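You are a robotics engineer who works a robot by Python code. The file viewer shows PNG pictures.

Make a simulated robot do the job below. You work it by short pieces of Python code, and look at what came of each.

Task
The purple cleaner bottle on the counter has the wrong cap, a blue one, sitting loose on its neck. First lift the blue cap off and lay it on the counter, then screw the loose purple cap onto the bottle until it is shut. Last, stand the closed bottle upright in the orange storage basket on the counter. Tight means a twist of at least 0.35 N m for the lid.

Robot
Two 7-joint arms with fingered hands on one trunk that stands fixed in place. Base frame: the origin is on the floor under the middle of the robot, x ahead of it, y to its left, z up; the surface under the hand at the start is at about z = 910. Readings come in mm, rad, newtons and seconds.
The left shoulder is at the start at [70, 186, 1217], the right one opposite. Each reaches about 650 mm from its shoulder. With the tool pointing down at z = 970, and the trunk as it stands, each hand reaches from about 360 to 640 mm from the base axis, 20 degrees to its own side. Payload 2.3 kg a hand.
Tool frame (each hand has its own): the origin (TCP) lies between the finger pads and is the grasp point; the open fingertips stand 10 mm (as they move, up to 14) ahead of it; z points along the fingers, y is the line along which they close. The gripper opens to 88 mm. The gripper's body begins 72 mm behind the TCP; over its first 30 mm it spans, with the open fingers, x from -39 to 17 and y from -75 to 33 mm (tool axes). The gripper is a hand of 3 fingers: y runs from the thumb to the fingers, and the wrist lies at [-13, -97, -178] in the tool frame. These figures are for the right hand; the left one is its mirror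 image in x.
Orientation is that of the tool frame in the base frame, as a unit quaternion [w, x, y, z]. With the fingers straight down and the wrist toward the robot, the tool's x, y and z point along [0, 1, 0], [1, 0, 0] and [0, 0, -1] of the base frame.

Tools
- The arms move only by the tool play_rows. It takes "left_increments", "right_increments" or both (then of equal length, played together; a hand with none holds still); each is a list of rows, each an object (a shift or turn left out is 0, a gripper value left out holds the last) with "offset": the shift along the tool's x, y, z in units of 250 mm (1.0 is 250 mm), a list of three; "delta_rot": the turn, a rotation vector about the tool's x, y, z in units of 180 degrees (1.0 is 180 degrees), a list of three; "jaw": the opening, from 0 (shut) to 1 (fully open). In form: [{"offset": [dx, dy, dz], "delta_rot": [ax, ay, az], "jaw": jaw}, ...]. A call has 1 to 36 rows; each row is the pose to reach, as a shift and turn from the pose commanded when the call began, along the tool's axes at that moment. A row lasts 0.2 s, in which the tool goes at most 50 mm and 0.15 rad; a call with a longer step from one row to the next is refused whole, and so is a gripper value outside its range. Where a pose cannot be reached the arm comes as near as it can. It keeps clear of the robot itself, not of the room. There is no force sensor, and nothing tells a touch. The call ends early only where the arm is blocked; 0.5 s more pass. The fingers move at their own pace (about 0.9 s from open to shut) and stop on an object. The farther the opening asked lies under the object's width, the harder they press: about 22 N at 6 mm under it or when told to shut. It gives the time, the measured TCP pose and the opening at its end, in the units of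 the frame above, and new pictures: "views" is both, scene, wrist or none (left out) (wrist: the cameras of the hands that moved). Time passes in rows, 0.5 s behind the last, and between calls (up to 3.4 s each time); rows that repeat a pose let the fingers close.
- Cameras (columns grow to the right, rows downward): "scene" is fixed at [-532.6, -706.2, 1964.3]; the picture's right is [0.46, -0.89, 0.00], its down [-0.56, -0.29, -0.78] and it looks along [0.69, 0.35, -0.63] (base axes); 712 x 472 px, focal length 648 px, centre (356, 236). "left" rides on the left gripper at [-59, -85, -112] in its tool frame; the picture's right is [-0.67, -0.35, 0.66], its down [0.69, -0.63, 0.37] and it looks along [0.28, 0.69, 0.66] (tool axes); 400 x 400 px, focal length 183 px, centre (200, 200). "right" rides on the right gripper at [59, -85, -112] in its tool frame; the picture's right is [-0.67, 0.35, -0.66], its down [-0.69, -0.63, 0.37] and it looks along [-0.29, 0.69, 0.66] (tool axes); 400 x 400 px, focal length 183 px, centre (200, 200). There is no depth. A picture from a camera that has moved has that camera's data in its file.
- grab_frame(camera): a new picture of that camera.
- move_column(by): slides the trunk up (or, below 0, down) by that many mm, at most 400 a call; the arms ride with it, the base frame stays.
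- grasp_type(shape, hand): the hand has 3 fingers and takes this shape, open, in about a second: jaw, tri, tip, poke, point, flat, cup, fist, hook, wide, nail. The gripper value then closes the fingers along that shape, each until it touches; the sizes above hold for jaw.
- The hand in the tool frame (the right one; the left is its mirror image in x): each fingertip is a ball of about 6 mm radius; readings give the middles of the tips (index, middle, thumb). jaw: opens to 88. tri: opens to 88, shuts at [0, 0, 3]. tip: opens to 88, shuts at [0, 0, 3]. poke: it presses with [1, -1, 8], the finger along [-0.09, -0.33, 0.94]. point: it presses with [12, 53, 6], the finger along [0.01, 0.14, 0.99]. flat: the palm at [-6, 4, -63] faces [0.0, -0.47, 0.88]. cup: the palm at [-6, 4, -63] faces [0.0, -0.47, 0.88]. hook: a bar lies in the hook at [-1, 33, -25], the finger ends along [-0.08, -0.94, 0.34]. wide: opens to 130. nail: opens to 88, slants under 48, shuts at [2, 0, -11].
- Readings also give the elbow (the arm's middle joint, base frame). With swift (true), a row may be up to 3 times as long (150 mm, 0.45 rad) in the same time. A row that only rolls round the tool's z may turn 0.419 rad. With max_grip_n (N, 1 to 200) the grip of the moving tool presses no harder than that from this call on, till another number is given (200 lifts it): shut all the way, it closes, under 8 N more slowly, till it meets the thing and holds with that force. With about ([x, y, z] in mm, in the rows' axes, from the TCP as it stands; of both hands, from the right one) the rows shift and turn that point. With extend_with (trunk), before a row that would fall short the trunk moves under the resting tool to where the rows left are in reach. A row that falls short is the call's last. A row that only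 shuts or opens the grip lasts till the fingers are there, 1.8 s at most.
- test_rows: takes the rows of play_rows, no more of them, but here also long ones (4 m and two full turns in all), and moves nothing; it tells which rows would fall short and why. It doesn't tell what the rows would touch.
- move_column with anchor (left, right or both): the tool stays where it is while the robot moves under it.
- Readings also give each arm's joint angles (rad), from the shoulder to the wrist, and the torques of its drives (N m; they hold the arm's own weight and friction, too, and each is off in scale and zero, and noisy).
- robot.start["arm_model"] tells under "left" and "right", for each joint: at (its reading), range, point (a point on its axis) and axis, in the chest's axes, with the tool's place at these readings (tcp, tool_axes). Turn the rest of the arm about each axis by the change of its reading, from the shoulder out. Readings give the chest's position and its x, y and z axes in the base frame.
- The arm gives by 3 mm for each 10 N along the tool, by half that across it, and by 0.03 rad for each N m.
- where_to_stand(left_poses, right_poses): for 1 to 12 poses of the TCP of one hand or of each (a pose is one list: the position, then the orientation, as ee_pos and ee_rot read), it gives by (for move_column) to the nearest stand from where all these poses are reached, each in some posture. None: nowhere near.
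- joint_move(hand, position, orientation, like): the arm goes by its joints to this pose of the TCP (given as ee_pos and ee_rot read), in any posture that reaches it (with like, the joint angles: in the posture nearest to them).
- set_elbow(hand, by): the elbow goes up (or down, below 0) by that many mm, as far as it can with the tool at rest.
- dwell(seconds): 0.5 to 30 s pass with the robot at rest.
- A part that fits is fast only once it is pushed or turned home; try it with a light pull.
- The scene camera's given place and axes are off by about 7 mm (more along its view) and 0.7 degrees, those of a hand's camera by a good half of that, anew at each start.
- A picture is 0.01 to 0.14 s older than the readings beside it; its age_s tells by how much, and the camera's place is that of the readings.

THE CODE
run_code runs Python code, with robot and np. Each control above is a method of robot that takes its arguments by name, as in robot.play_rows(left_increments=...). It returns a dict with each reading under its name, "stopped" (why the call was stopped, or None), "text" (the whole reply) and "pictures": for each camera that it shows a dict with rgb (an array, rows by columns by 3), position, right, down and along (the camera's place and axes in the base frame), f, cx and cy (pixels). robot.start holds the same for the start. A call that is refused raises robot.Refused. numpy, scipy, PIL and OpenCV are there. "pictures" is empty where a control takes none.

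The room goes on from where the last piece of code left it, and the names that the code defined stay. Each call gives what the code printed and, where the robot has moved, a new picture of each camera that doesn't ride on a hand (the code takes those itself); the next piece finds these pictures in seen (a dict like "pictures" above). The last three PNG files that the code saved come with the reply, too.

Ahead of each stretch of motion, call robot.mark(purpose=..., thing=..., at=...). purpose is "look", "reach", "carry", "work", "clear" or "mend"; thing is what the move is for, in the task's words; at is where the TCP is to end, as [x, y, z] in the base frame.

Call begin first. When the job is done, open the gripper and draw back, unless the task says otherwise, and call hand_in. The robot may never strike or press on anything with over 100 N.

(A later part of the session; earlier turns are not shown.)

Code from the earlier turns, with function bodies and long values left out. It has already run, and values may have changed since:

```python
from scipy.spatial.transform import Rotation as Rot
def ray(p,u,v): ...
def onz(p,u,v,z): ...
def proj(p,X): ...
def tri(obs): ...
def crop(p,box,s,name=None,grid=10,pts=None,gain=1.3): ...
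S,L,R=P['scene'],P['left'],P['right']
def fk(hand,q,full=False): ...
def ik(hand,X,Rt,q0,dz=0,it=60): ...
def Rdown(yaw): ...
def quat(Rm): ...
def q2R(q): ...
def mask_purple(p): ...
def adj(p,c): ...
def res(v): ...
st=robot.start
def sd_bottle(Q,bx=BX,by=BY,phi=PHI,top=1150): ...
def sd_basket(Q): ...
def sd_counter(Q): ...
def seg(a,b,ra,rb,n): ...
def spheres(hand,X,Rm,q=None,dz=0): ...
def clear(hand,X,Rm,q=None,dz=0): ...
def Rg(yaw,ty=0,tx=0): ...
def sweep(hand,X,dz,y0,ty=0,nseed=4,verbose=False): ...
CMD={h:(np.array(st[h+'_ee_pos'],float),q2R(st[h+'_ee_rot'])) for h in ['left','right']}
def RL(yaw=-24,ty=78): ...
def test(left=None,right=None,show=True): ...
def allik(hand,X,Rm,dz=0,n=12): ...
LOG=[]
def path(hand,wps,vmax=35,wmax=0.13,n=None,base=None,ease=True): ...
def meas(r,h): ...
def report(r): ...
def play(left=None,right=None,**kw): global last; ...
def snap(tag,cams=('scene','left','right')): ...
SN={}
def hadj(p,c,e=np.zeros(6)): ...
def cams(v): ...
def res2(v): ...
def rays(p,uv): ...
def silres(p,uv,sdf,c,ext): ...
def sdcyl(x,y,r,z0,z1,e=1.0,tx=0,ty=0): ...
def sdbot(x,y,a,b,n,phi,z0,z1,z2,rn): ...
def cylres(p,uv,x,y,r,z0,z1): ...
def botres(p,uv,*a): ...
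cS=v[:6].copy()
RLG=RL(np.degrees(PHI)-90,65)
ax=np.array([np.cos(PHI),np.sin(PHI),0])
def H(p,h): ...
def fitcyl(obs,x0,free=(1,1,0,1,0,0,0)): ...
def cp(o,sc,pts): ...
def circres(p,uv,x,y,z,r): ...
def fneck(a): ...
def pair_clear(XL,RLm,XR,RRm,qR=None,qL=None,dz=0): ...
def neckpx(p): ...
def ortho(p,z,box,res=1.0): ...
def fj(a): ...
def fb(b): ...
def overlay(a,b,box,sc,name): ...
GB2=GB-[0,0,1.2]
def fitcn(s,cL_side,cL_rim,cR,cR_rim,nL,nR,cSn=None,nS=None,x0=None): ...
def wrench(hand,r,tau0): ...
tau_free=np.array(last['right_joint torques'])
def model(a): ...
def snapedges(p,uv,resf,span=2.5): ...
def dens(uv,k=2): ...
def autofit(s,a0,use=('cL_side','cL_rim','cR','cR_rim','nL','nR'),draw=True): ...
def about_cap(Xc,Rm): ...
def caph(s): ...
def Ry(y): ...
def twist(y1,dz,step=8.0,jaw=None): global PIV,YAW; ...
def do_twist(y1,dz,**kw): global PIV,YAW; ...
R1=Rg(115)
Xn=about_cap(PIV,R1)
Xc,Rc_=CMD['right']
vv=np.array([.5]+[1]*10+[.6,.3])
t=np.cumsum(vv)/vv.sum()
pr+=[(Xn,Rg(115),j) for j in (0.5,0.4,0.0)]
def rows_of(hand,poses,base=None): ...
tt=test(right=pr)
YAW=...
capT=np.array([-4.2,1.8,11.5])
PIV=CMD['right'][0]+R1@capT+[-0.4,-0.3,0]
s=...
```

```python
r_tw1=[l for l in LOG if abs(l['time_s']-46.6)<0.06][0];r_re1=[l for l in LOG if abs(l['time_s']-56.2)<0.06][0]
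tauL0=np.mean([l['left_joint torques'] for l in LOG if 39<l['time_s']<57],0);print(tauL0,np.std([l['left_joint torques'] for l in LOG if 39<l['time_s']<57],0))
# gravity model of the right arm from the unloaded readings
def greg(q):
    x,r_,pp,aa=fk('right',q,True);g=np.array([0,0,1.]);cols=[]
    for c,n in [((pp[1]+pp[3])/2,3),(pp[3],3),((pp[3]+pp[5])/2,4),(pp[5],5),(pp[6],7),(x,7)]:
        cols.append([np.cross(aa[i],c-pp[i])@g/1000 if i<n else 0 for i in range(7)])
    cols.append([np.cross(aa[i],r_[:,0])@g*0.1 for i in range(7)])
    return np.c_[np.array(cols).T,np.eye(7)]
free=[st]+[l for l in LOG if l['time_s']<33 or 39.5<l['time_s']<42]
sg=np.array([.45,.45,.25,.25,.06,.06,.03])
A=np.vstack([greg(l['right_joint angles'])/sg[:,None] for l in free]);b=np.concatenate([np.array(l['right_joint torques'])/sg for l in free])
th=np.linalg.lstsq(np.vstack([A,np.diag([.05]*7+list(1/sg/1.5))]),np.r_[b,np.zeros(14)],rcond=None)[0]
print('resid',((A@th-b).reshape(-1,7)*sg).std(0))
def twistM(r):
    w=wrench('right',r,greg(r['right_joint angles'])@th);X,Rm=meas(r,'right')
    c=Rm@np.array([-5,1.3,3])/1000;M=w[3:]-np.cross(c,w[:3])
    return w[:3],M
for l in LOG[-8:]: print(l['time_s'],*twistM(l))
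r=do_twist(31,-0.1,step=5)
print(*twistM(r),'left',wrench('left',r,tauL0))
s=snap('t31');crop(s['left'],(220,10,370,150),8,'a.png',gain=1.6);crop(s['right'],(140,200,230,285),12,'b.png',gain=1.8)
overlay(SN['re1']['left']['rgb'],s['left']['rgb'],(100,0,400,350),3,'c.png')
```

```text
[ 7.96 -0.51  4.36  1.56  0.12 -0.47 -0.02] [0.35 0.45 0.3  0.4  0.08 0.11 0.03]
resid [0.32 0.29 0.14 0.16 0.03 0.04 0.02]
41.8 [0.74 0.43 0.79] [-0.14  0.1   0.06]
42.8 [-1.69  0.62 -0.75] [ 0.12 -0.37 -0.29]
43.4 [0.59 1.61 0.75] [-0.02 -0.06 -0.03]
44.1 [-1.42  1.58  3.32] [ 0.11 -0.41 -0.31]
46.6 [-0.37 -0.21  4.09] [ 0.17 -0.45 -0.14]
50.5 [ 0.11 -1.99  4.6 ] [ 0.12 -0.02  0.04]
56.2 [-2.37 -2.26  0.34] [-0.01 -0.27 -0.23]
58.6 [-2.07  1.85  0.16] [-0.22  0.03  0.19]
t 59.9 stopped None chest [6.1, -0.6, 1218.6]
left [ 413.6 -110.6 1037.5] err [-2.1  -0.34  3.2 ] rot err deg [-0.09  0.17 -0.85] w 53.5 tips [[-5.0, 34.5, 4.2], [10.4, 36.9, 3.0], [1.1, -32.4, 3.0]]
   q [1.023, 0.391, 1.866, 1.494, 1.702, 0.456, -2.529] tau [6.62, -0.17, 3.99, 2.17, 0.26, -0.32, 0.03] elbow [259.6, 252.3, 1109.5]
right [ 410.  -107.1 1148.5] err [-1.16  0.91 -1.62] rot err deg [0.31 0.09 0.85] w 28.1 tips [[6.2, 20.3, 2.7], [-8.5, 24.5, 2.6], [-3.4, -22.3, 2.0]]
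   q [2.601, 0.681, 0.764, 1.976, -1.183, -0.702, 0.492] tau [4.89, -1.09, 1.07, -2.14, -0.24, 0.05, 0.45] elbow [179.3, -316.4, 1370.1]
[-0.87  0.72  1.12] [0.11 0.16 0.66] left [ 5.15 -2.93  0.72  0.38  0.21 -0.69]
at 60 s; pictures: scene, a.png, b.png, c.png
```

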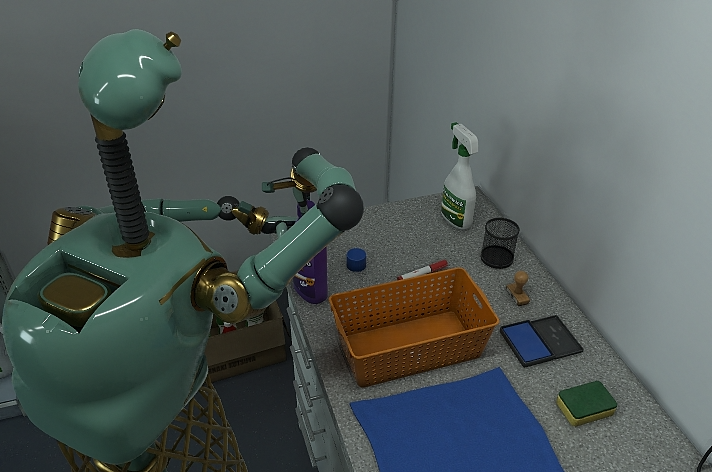

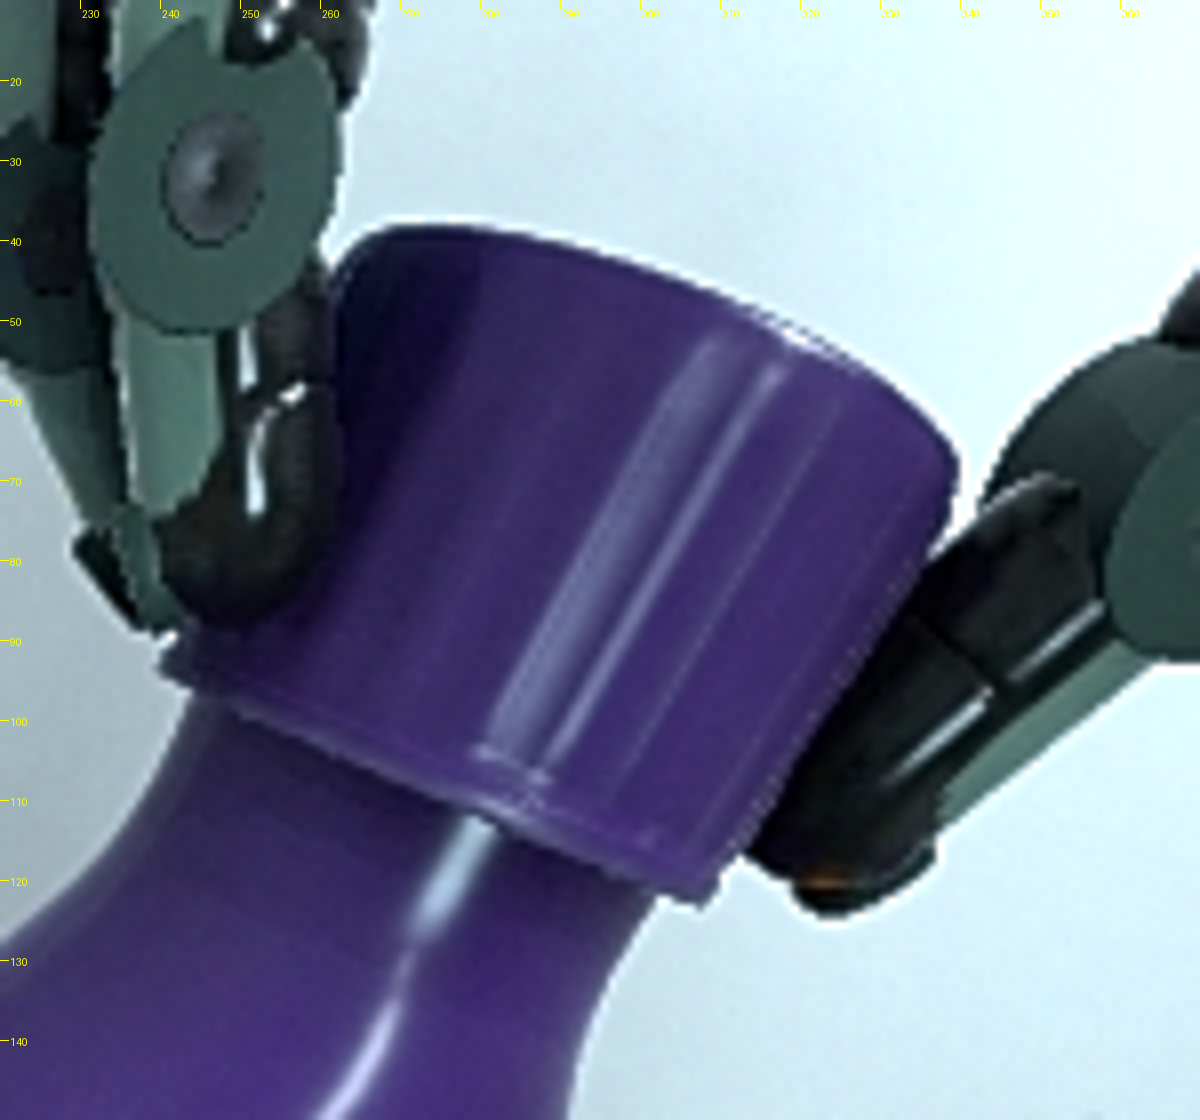

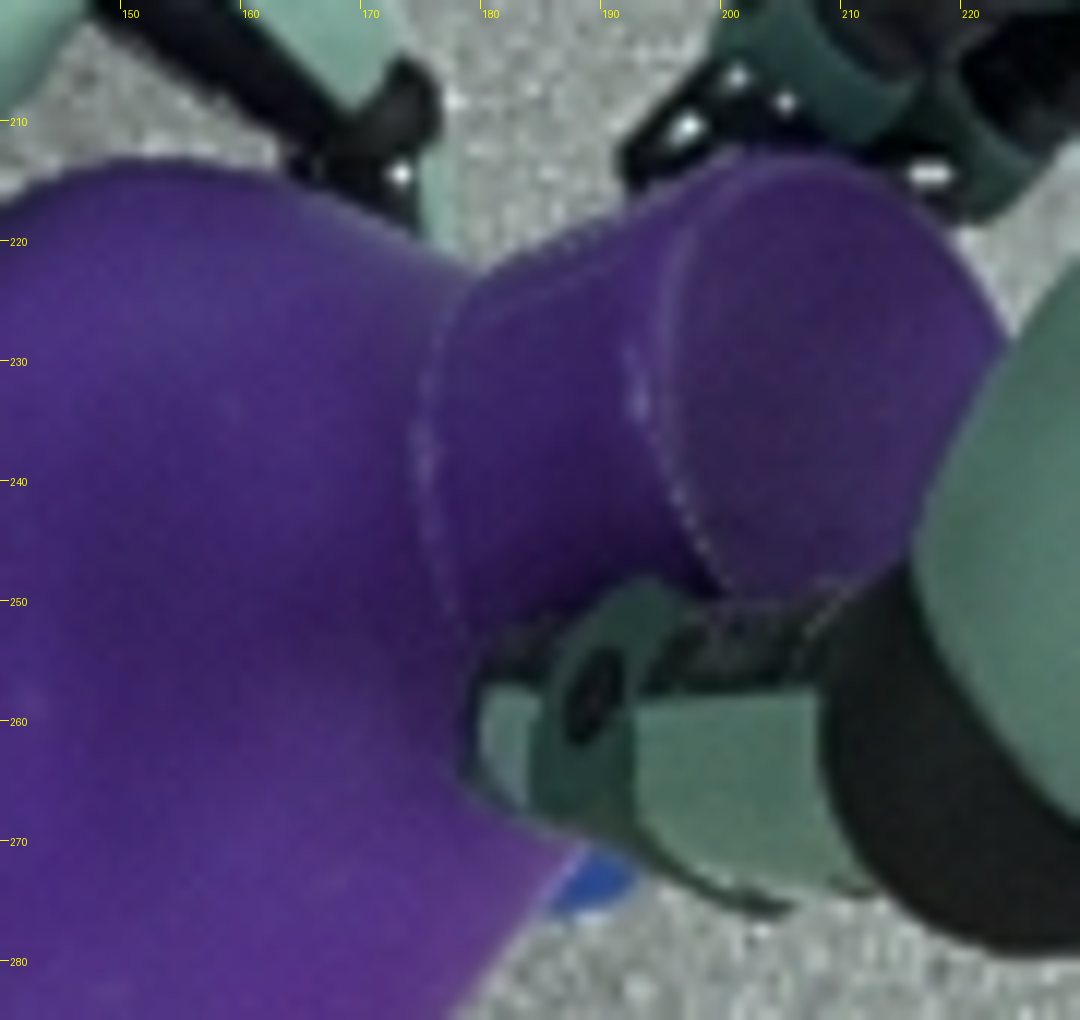

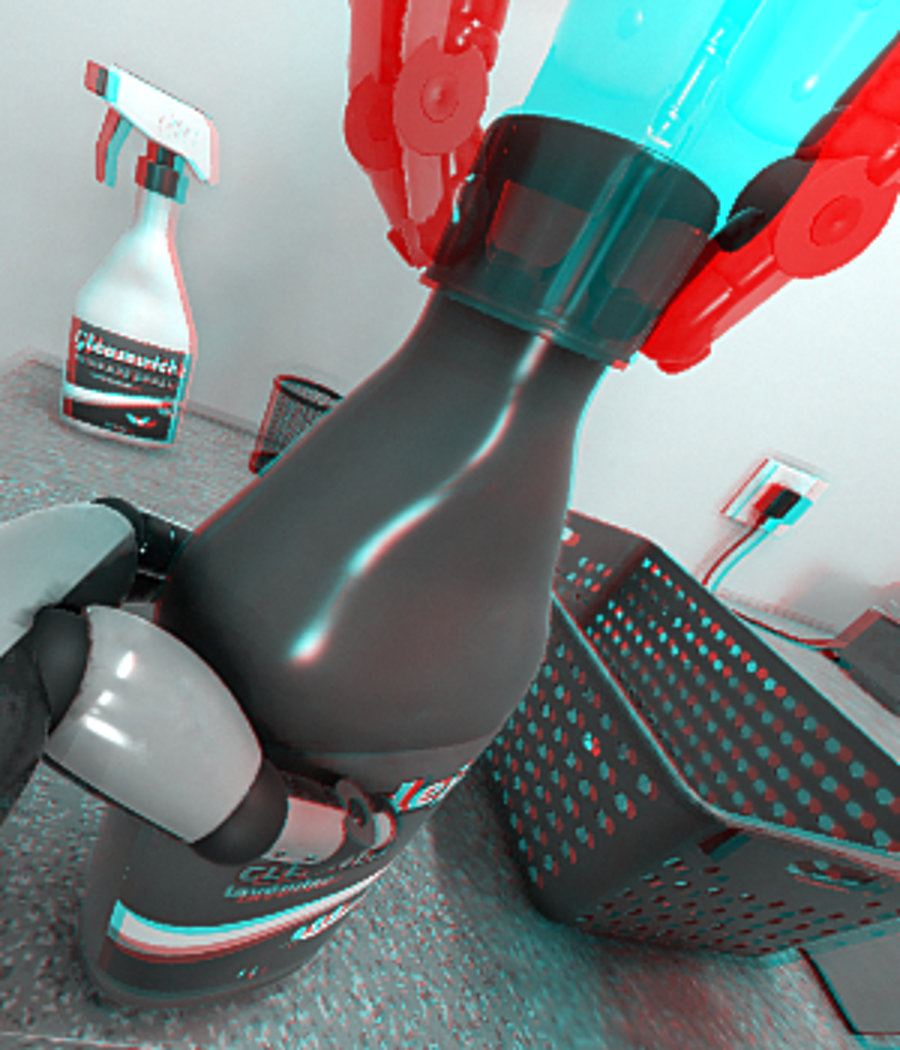

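```python
r=do_twist(24,0,step=4)
print(*twistM(r),'left',wrench('left',r,tauL0))
s=snap('t24');crop(s['left'],(220,10,370,150),8,'a.png',gain=1.6);crop(s['right'],(0,0,400,400),3,'b.png',grid=20)
overlay(SN['t31']['left']['rgb'],s['left']['rgb'],(100,0,400,350),3,'c.png')
```

```text
t 61.0 stopped None chest [5.4, -1.2, 1217.3]
left [ 411.2 -112.9 1037.5] err [-4.5  -2.64  3.2 ] rot err deg [-0.33 -0.07 -0.39] w 53.5 tips [[-5.0, 34.5, 4.2], [9.8, 34.7, 3.4], [-2.5, -33.1, 2.5]]
   q [1.025, 0.391, 1.854, 1.503, 1.679, 0.433, -2.501] tau [7.87, 2.82, 4.46, -1.8, -0.36, -0.59, 0.04] elbow [260.8, 252.8, 1108.4]
right [ 411.5 -105.9 1151.2] err [-0.01  1.68  1.08] rot err deg [-0.03 -0.25 -0.08] w 12.2 tips [[3.6, 6.0, 1.4], [-8.7, 14.9, 2.0], [10.3, 4.6, -5.4]]
   q [2.646, 0.602, 0.73, 1.993, -1.257, -0.702, 0.726] tau [3.8, 0.09, -0.29, -0.52, -0.09, -1.08, -0.09] elbow [180.4, -304.0, 1381.9]
[4.69 7.81 2.37] [-0.39  0.2  -0.14] left [-8.31 -3.32  3.86  0.19 -0.33  0.59]
at 61 s; pictures: scene, a.png, b.png, c.png
```

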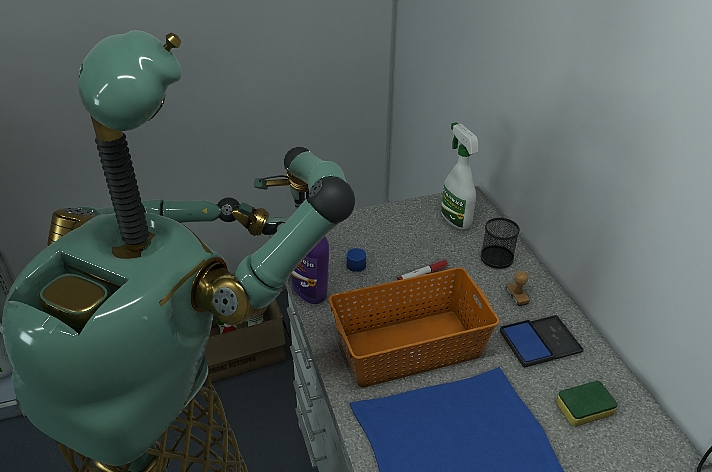

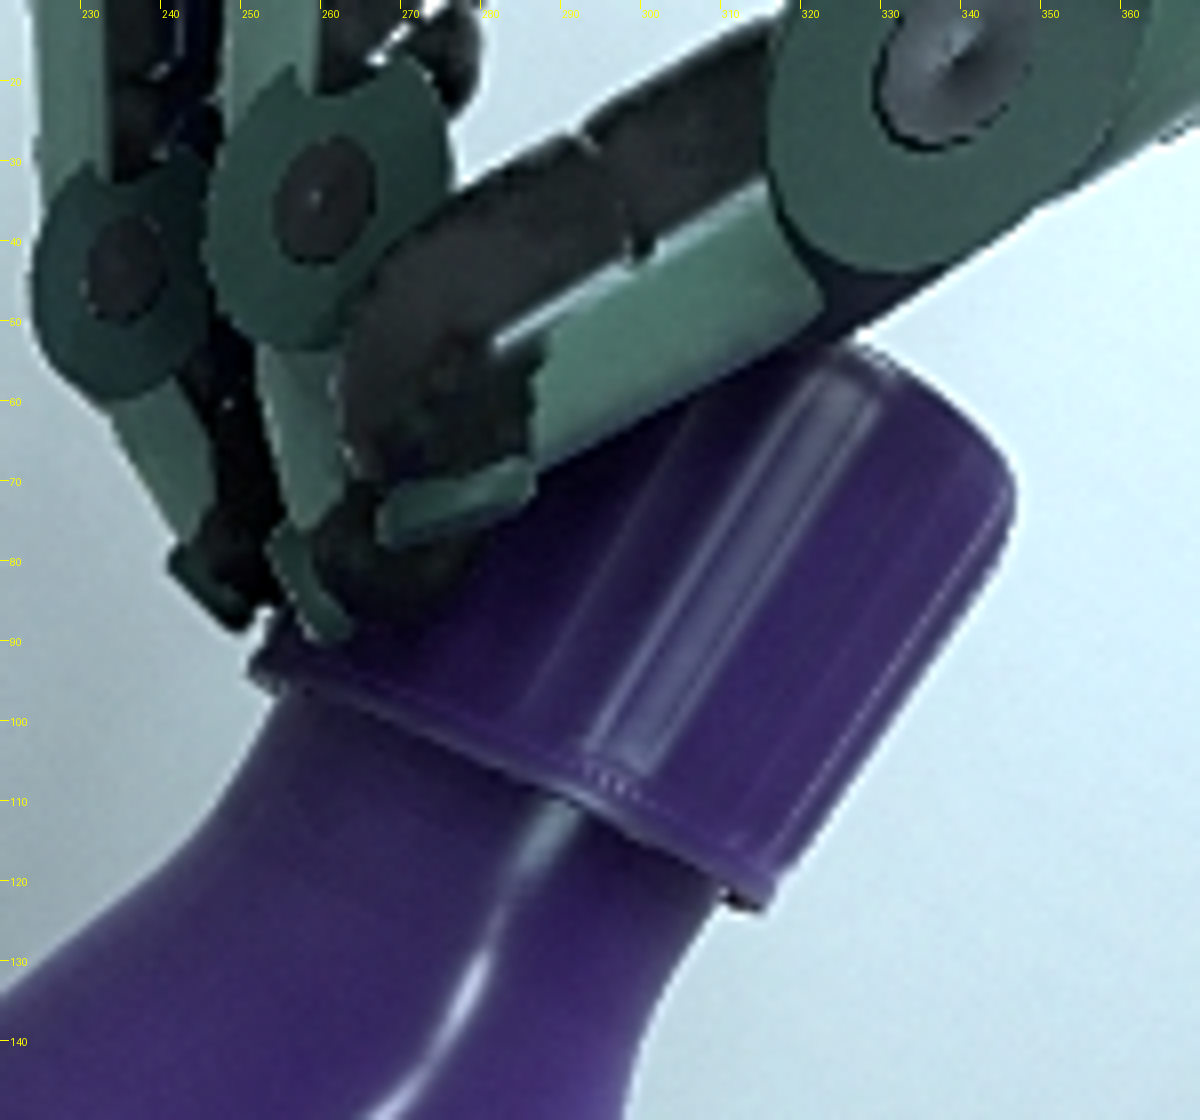

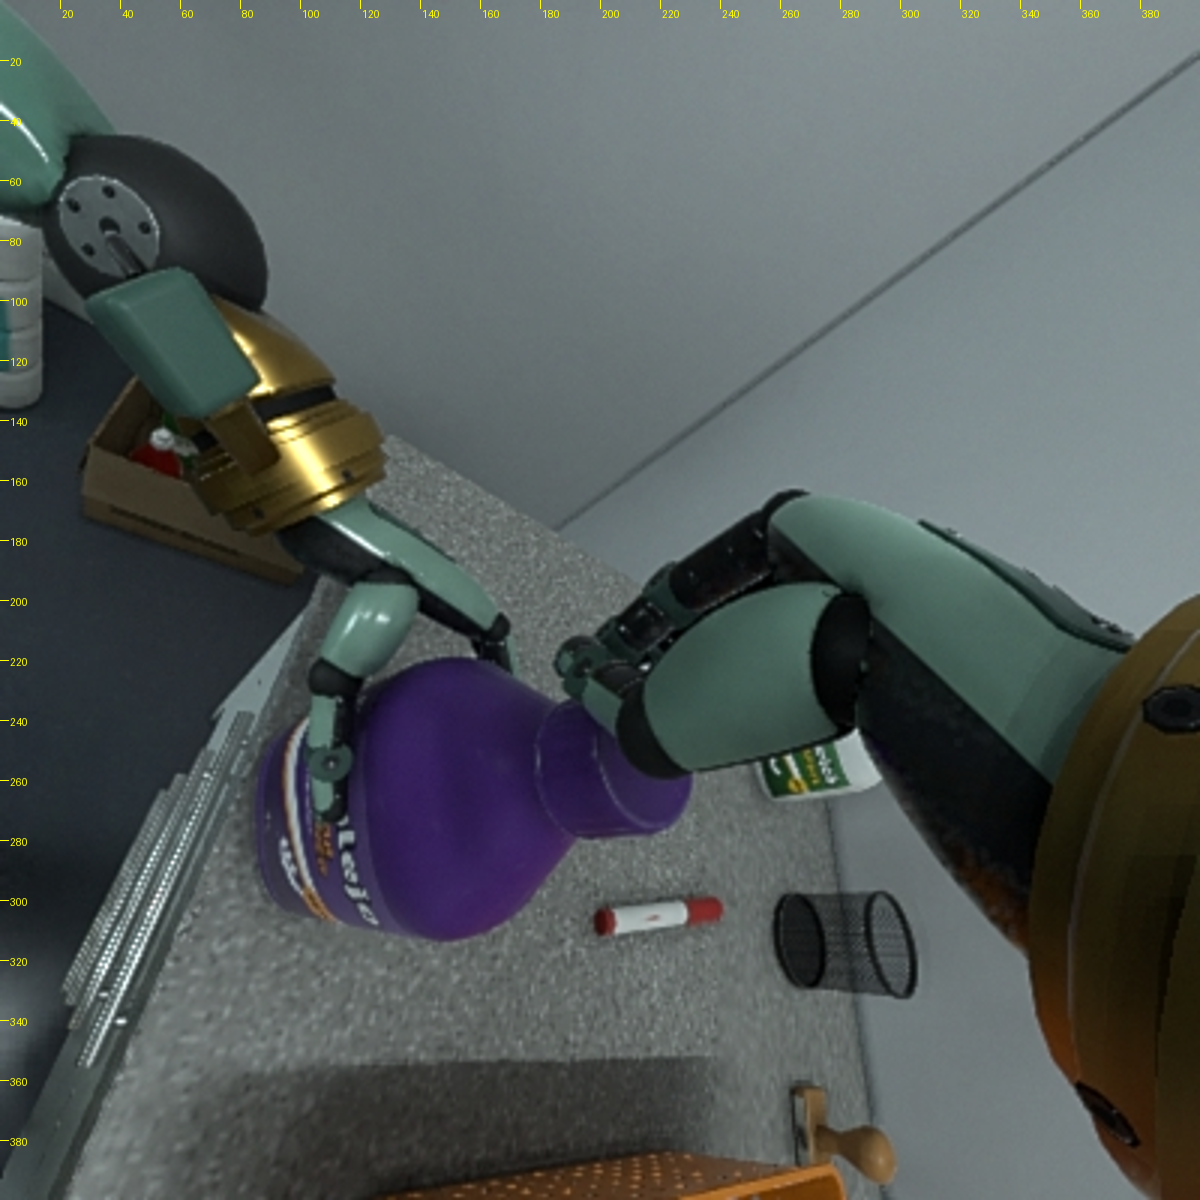

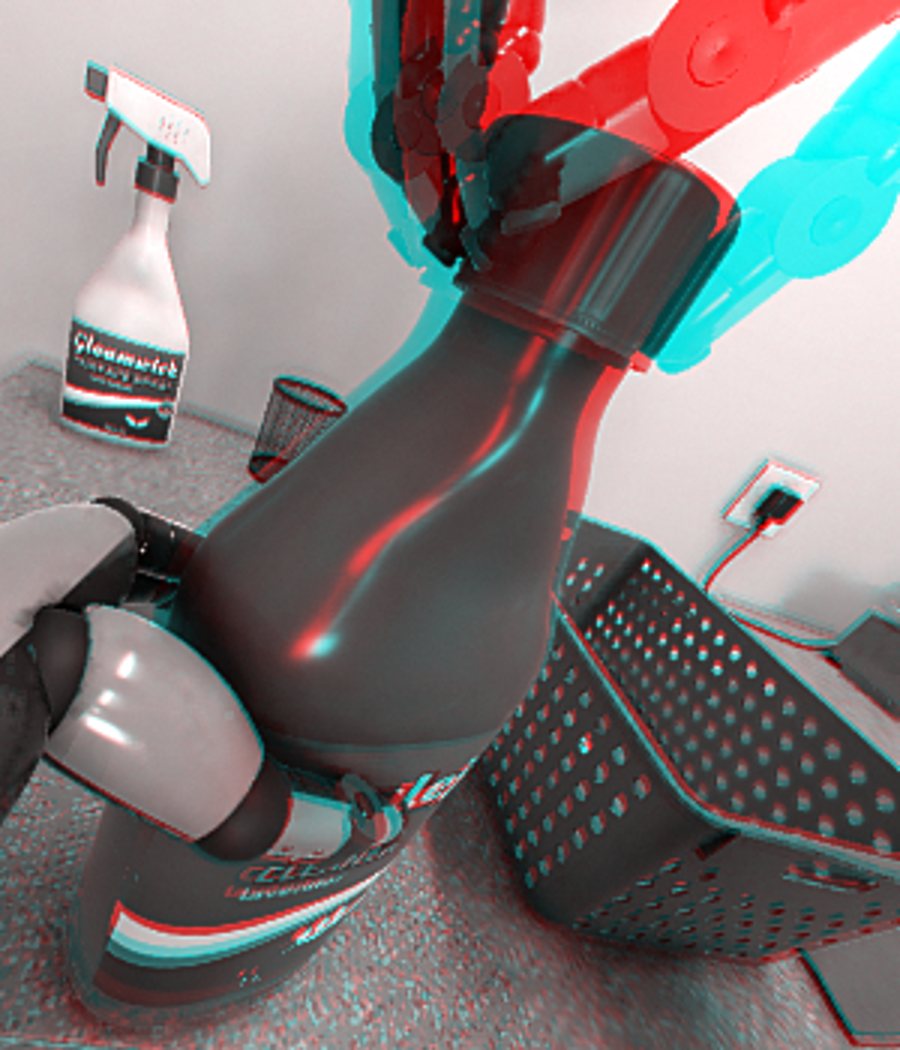

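```python
Xc,Rc_=CMD['right']
pr=[(Xc+d,Rc_,j) for d,j in [((1,5,2),0.0),((2,11,8),0.12),((2,13,17),0.25),((2,10,25),0.5),((1,4,28),0.72)]]
robot.mark(purpose='mend',thing='purple cap',at=list(map(float,pr[-1][0])))
r=play(right=pr)
print('left',wrench('left',r,tauL0))
s=snap('off');crop(s['left'],(220,10,370,150),8,'a.png',gain=1.6);crop(s['right'],(0,0,400,400),3,'b.png',grid=20)
overlay(SN['re1']['left']['rgb'],s['left']['rgb'],(100,0,400,350),3,'c.png')
```

```text
t 63.1 stopped None chest [6.4, -0.0, 1217.1]
left [ 415.  -108.2 1036.1] err [-0.7   2.06  1.8 ] rot err deg [-0.24  0.13 -0.04] w 52.7 tips [[-4.0, 34.3, 3.8], [8.8, 33.7, 2.8], [0.5, -32.9, 3.4]]
   q [1.025, 0.398, 1.855, 1.503, 1.681, 0.436, -2.501] tau [8.57, -0.54, 4.23, 1.57, 0.12, -0.57, 0.04] elbow [261.8, 253.5, 1108.5]
right [ 413.7 -103.9 1177.8] err [ 1.19 -0.32 -0.32] rot err deg [-0.06 -0.1  -0.08] w 65.2 tips [[4.5, 37.7, 2.9], [-9.0, 37.7, 4.8], [0.3, -39.5, 3.2]]
   q [2.669, 0.604, 0.787, 1.915, -1.145, -0.792, 0.628] tau [4.38, -1.16, 1.99, -1.97, -0.11, 0.34, 0.04] elbow [173.2, -304.0, 1385.9]
left [-0.14  0.75 -0.6  -0.16 -0.02 -0.16]
at 63 s; pictures: scene, a.png, b.png, c.png
```

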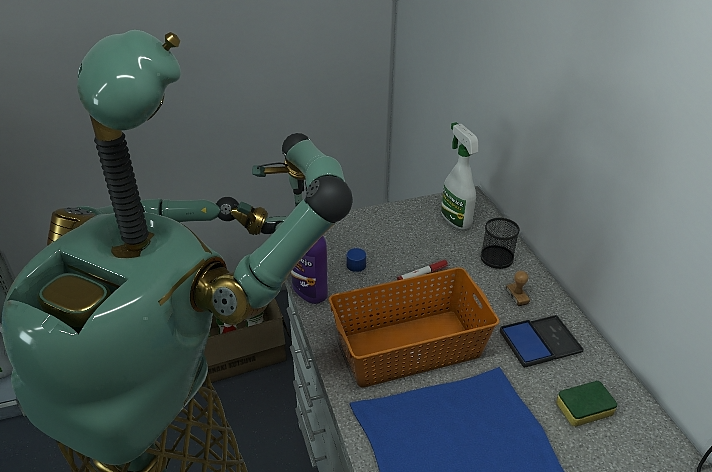

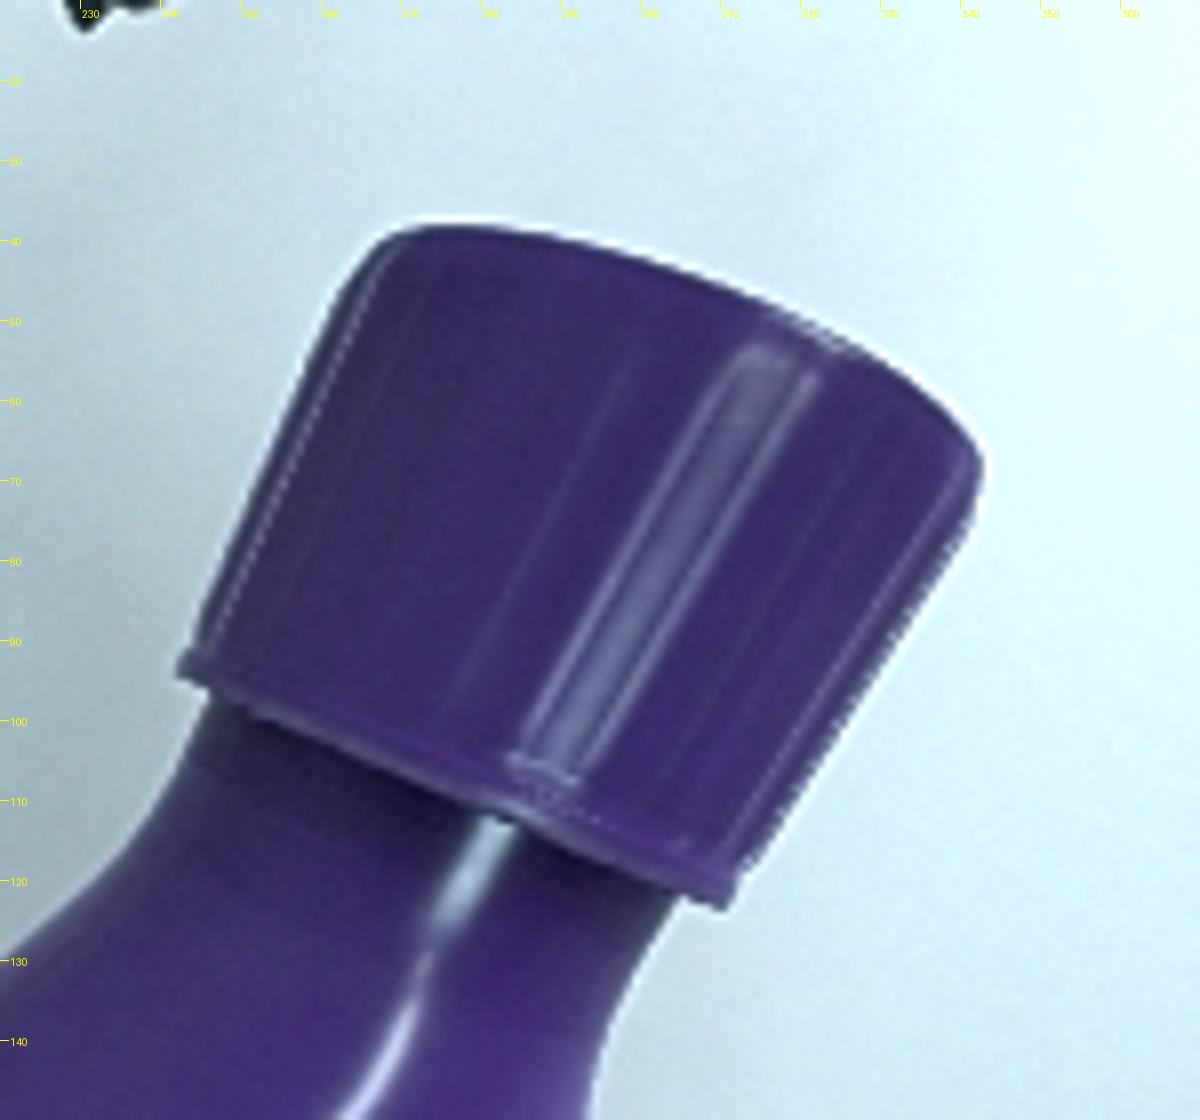

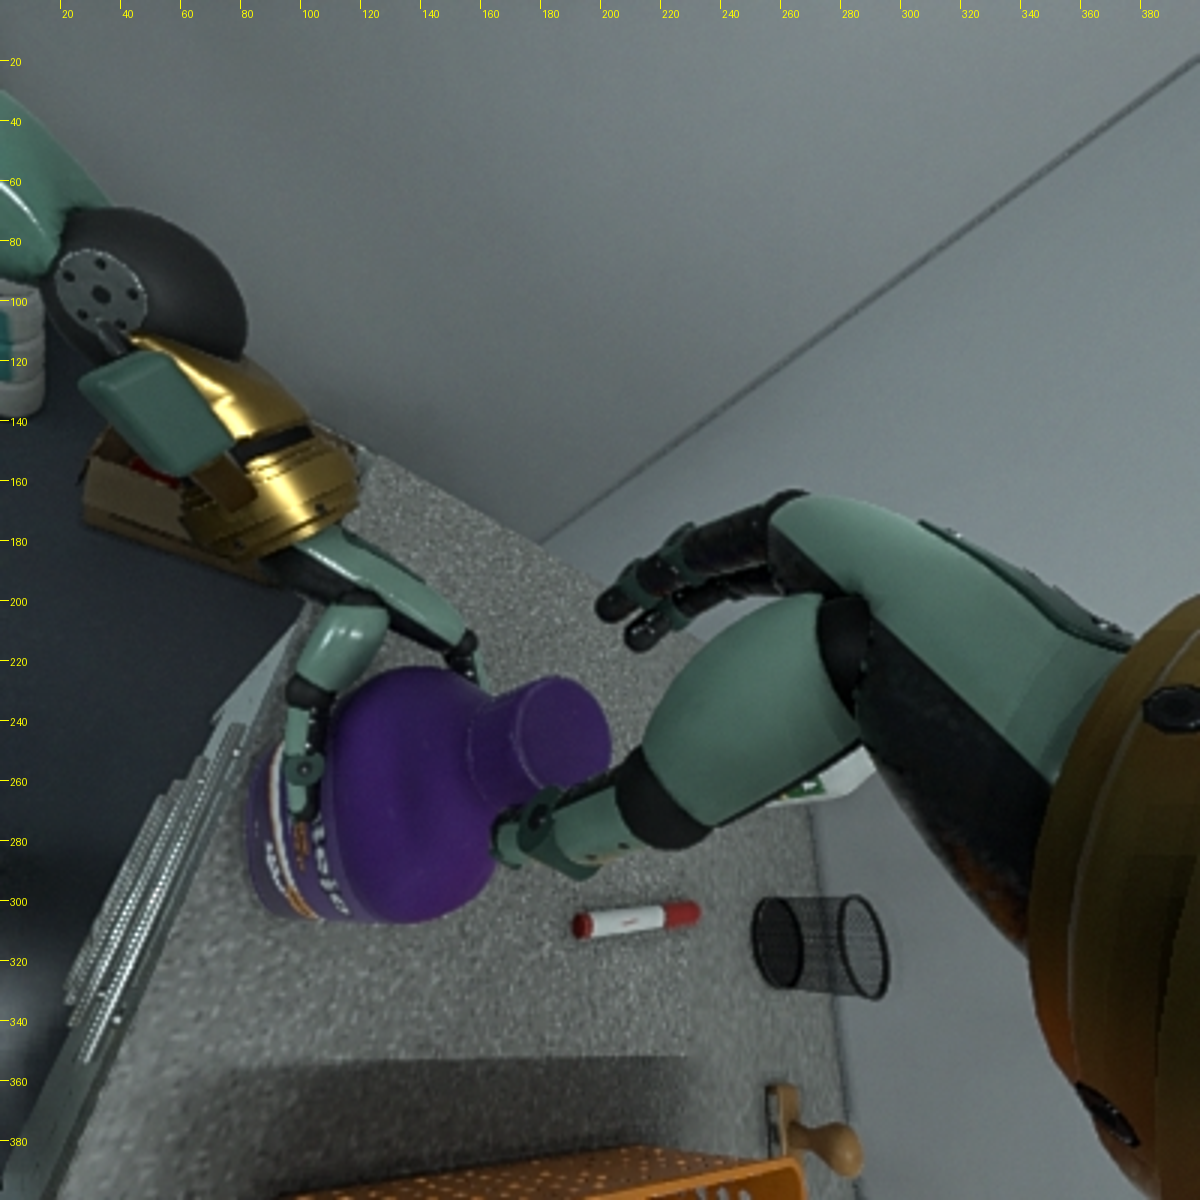

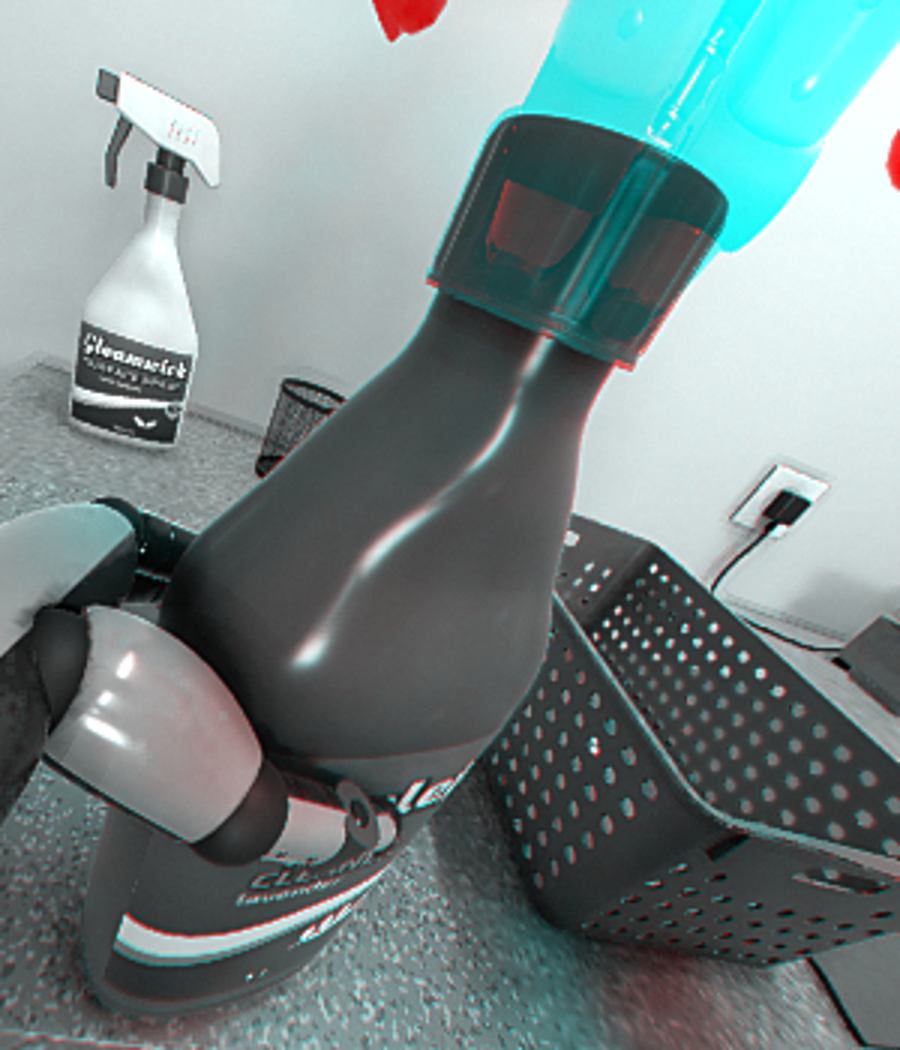

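```python
s=SN['off']
crop(s['right'],(145,210,215,280),14,'a.png',gain=2.2);crop(s['scene'],(320,255,510,395),6,'b.png',gain=1.5);crop(SN['tw2']['right'],(0,0,400,400),3,'c.png',grid=20);
```

```text
at 63 s; pictures: a.png, b.png, c.png
```

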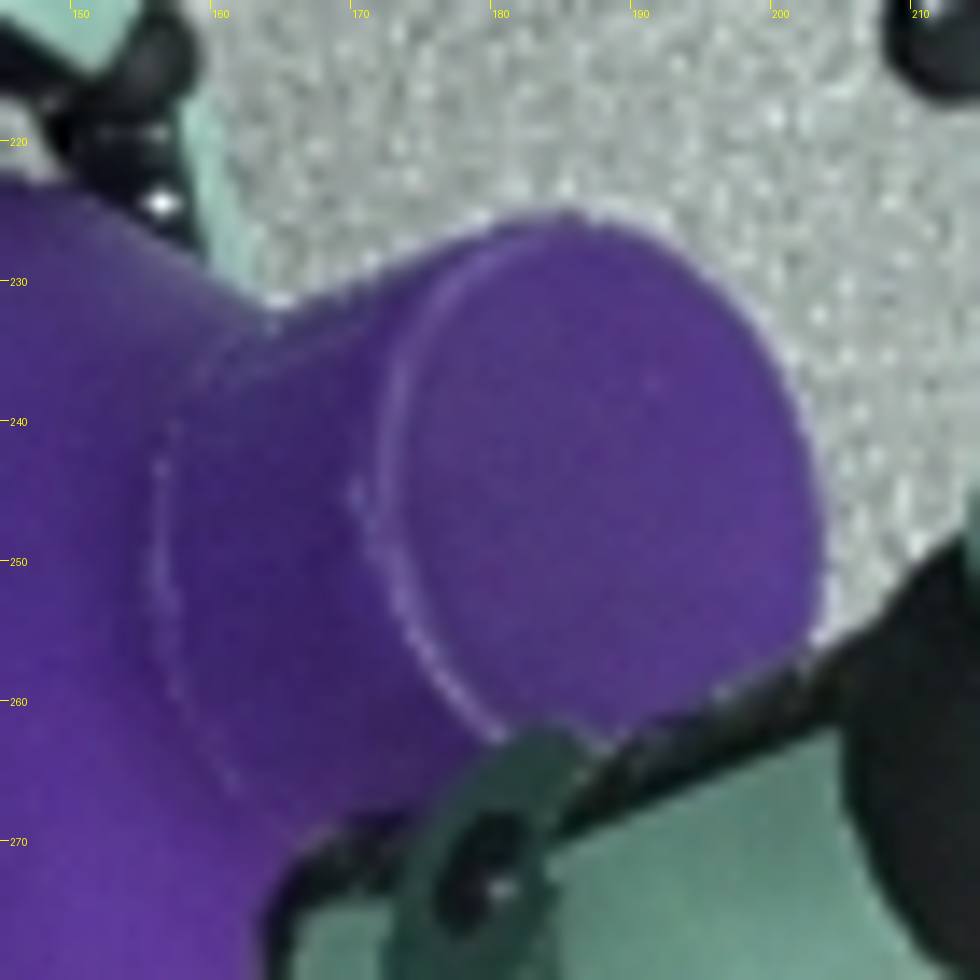

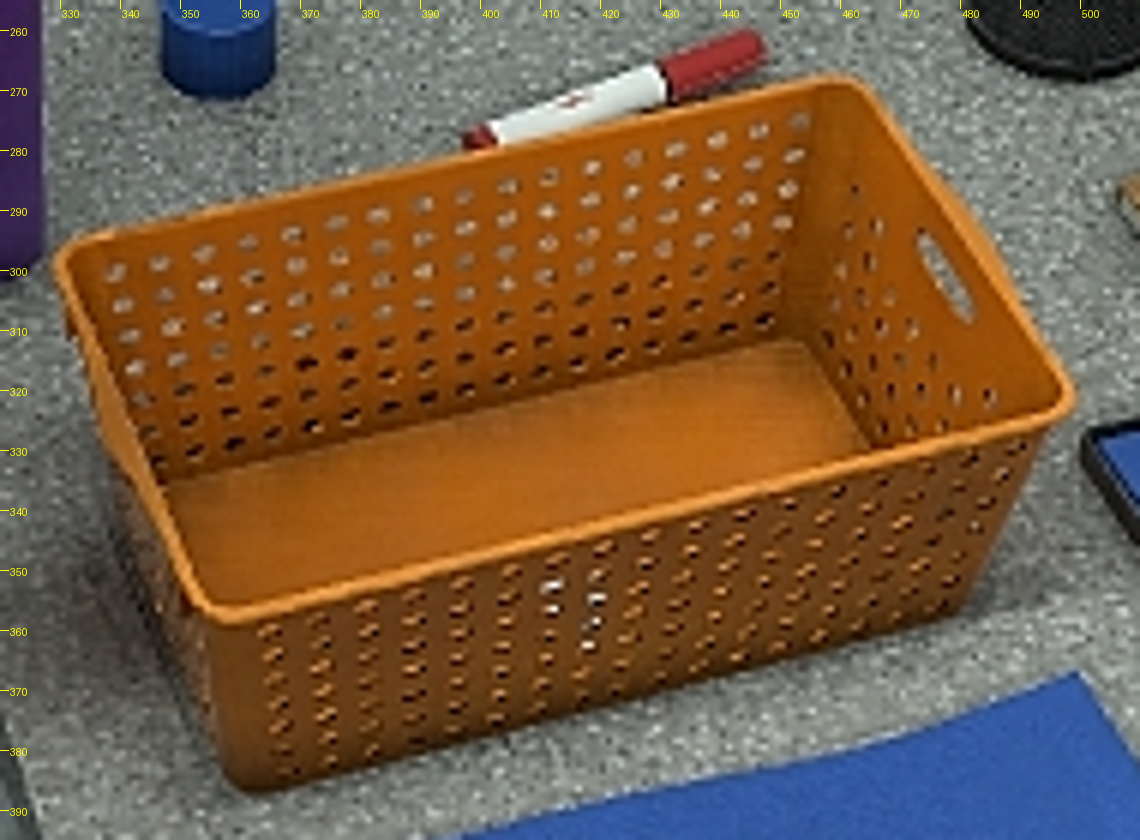

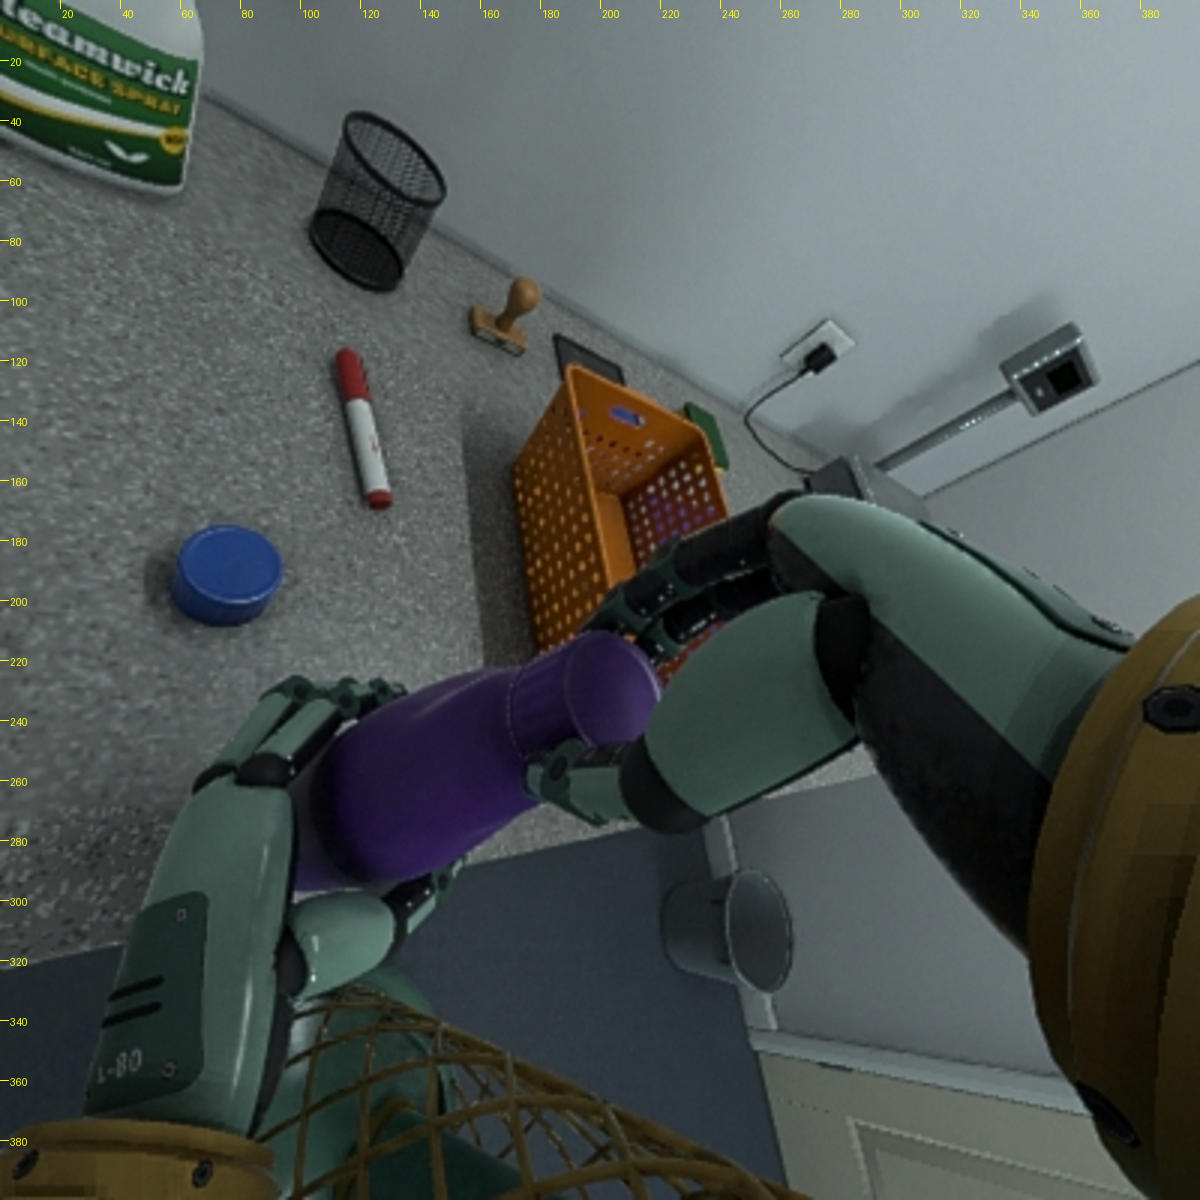

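```python
s=SN['off'];Lc=H(s['left'],'left');Rc=H(s['right'],'right');X,Rm=s['right']['hand']
uR=cp((145,210),14,[(300,312),(400,265),(490,225),(570,213),(660,240),(740,305),(795,400),(824,510),(818,620),(155,520),(160,620),(195,735)])
uL=cp((220,10),8,[(200,625),(260,480),(330,315),(450,224),(600,245),(750,295),(880,365),(950,420),(960,550),(860,700),(760,855),(300,733),(450,795),(600,865)])
xl,e=fitcyl([(Lc,uL)],[414,-110,19.2,1137,24.1,0,0],(1,1,0,1,0,0,0));print('left',xl,e,Rm.T@(np.r_[xl[:2],xl[3]]-X))
xr,e=fitcyl([(Rc,uR)],[414,-110,19.2,1137,24.1,0,0],(1,1,0,1,0,0,0));print('right',xr,e,Rm.T@(np.r_[xr[:2],xr[3]]-X))
xr2,e=fitcyl([(Rc,uR)],[414,-110,19.2,xl[3],24.1,0,0],(1,1,0,0,0,0,0));print('right z fixed',xr2,e,Rm.T@(np.r_[xr2[:2],xr2[3]]-X))
print(CMD['right'][0],X)
# basket
Sc=adj(s['scene'],cS);R0c=H(R,'right');Rt2=H(SN['tw2']['right'],'right')
cs=cp((320,255),6,[(63,255),(850,80),(1068,403),(218,618)])
print(tri([(Sc,*cs[0]),(R0c,110/2.5,543/2.5)]),tri([(Sc,*cs[1]),(R0c,456/2.5,535/2.5),(Rt2,572/3,368/3)]),tri([(Sc,*cs[2]),(Rt2,700/3,428/3)]),tri([(Sc,*cs[3]),(R0c,108/2.5,826/2.5)]))
rim=np.array([onz(Sc,*c,1020) for c in cs]);print(rim,rim.mean(0))
fl=np.array([onz(R0c,u/2.5,v_/2.5,914) for u,v_ in [(124,600),(398,577),(416,690),(124,775)]]);print(fl,fl.mean(0),onz(Sc,*cp((320,255),6,[(795,340)])[0],914))
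```

```text
left [ 412.71 -111.57   19.2  1136.86   24.1     0.      0.  ] 0.61 [-6.55 -4.06 40.95]
right [ 414.28 -111.1    19.2  1138.7    24.1     0.      0.  ] 0.13 [-6.75 -2.43 39.11]
right z fixed [ 415.74 -111.23   19.2  1136.86   24.1     0.      0.  ] 0.29 [-7.46 -1.15 40.95]
[ 412.51 -103.58 1178.12] [ 413.7 -103.9 1177.8]
(array([ 315.36, -220.43, 1024.39]), [array([-0.7,  0. ]), array([1.1, 0.2])]) (array([ 524.58, -433.48, 1029.33]), [array([-0.3, -0.8]), array([-0.1,  0.8]), array([-0.4, -0.1])]) (array([ 408.13, -554.53, 1027.29]), [array([ 1. , -1.2]), array([-0.2,  1.1])]) (array([ 193.77, -342.97, 1025.09]), [array([-0.5,  0.1]), array([ 0.8, -0.1])])
[[ 319.97 -219.45 1020.  ]
 [ 532.82 -432.25 1020.  ]
 [ 411.21 -552.54 1020.  ]
 [ 198.26 -341.73 1020.  ]] [ 365.56 -386.49 1020.  ]
[[ 315.03 -243.58  914.  ]
 [ 505.99 -436.68  914.  ]
 [ 407.96 -532.68  914.  ]
 [ 218.18 -341.51  914.  ]] [ 361.79 -388.61  914.  ] [ 501.44 -433.34  914.  ]
at 63 s; pictures: none, as the robot has not moved
```

```python
R1=Rg(115);XG=np.array([412.3,-110.9,1151.])
BKp=np.array([356,-382.])
LOUT=[(GB2+40*ax,RLG,1.0),(GB2+100*ax+[-10,10,25],RLG,1.0)]
for ye in (-50,-20,20):
    print(ye,end=' ');test([(GB2,RLG)]+LOUT,[(XG,Rg(30)),(XG+[0,-15,70],Rg(20)),(XG+[-10,-80,135],Rg((30+ye)/2+10)),((*BKp,1287),Rg(ye)),((*BKp,1155),Rg(ye)),((*BKp,1230),Rg(ye))])
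Xc,Rc_=CMD['right']
pr=[(Xc+(XG-Xc)*[k,k,kz],Rg(24+6*k),0.7) for k,kz in [(.5,.1),(.9,.4),(1,.75),(1,1)]]
robot.mark(purpose='reach',thing='purple cap',at=list(map(float,XG)))
r=play(right=pr);YAW=30.
s=snap('re2');crop(s['right'],(155,195,235,275),12,'a.png',gain=2);crop(s['left'],(190,0,400,160),5,'b.png',gain=1.6);
```

```text
-50 every row is in reach
-20 every row is in reach
20 every row is in reach
t 64.4 stopped None chest [5.5, -1.2, 1216.5]
left [ 415.2 -108.7 1036.1] err [-0.5   1.56  1.8 ] rot err deg [-0.15  0.12 -0.02] w 52.5 tips [[-5.3, 34.0, 4.4], [9.0, 34.4, 3.0], [0.5, -32.9, 3.4]]
   q [1.026, 0.398, 1.855, 1.504, 1.679, 0.436, -2.499] tau [7.89, -0.76, 4.19, 1.71, 0.14, -0.46, 0.0] elbow [261.8, 253.5, 1108.5]
right [ 414.2 -112.5 1150.3] err [ 1.9 -1.6 -0.7] rot err deg [ 0.06  0.1  -0.  ] w 62.7 tips [[4.5, 37.1, 3.3], [-9.7, 37.2, 3.8], [-0.2, -36.3, 3.0]]
   q [2.606, 0.675, 0.759, 1.96, -1.187, -0.717, 0.513] tau [4.24, -0.58, 2.04, -1.95, 0.0, 0.28, 0.02] elbow [181.2, -319.5, 1368.5]
at 64 s; pictures: scene, a.png, b.png
```

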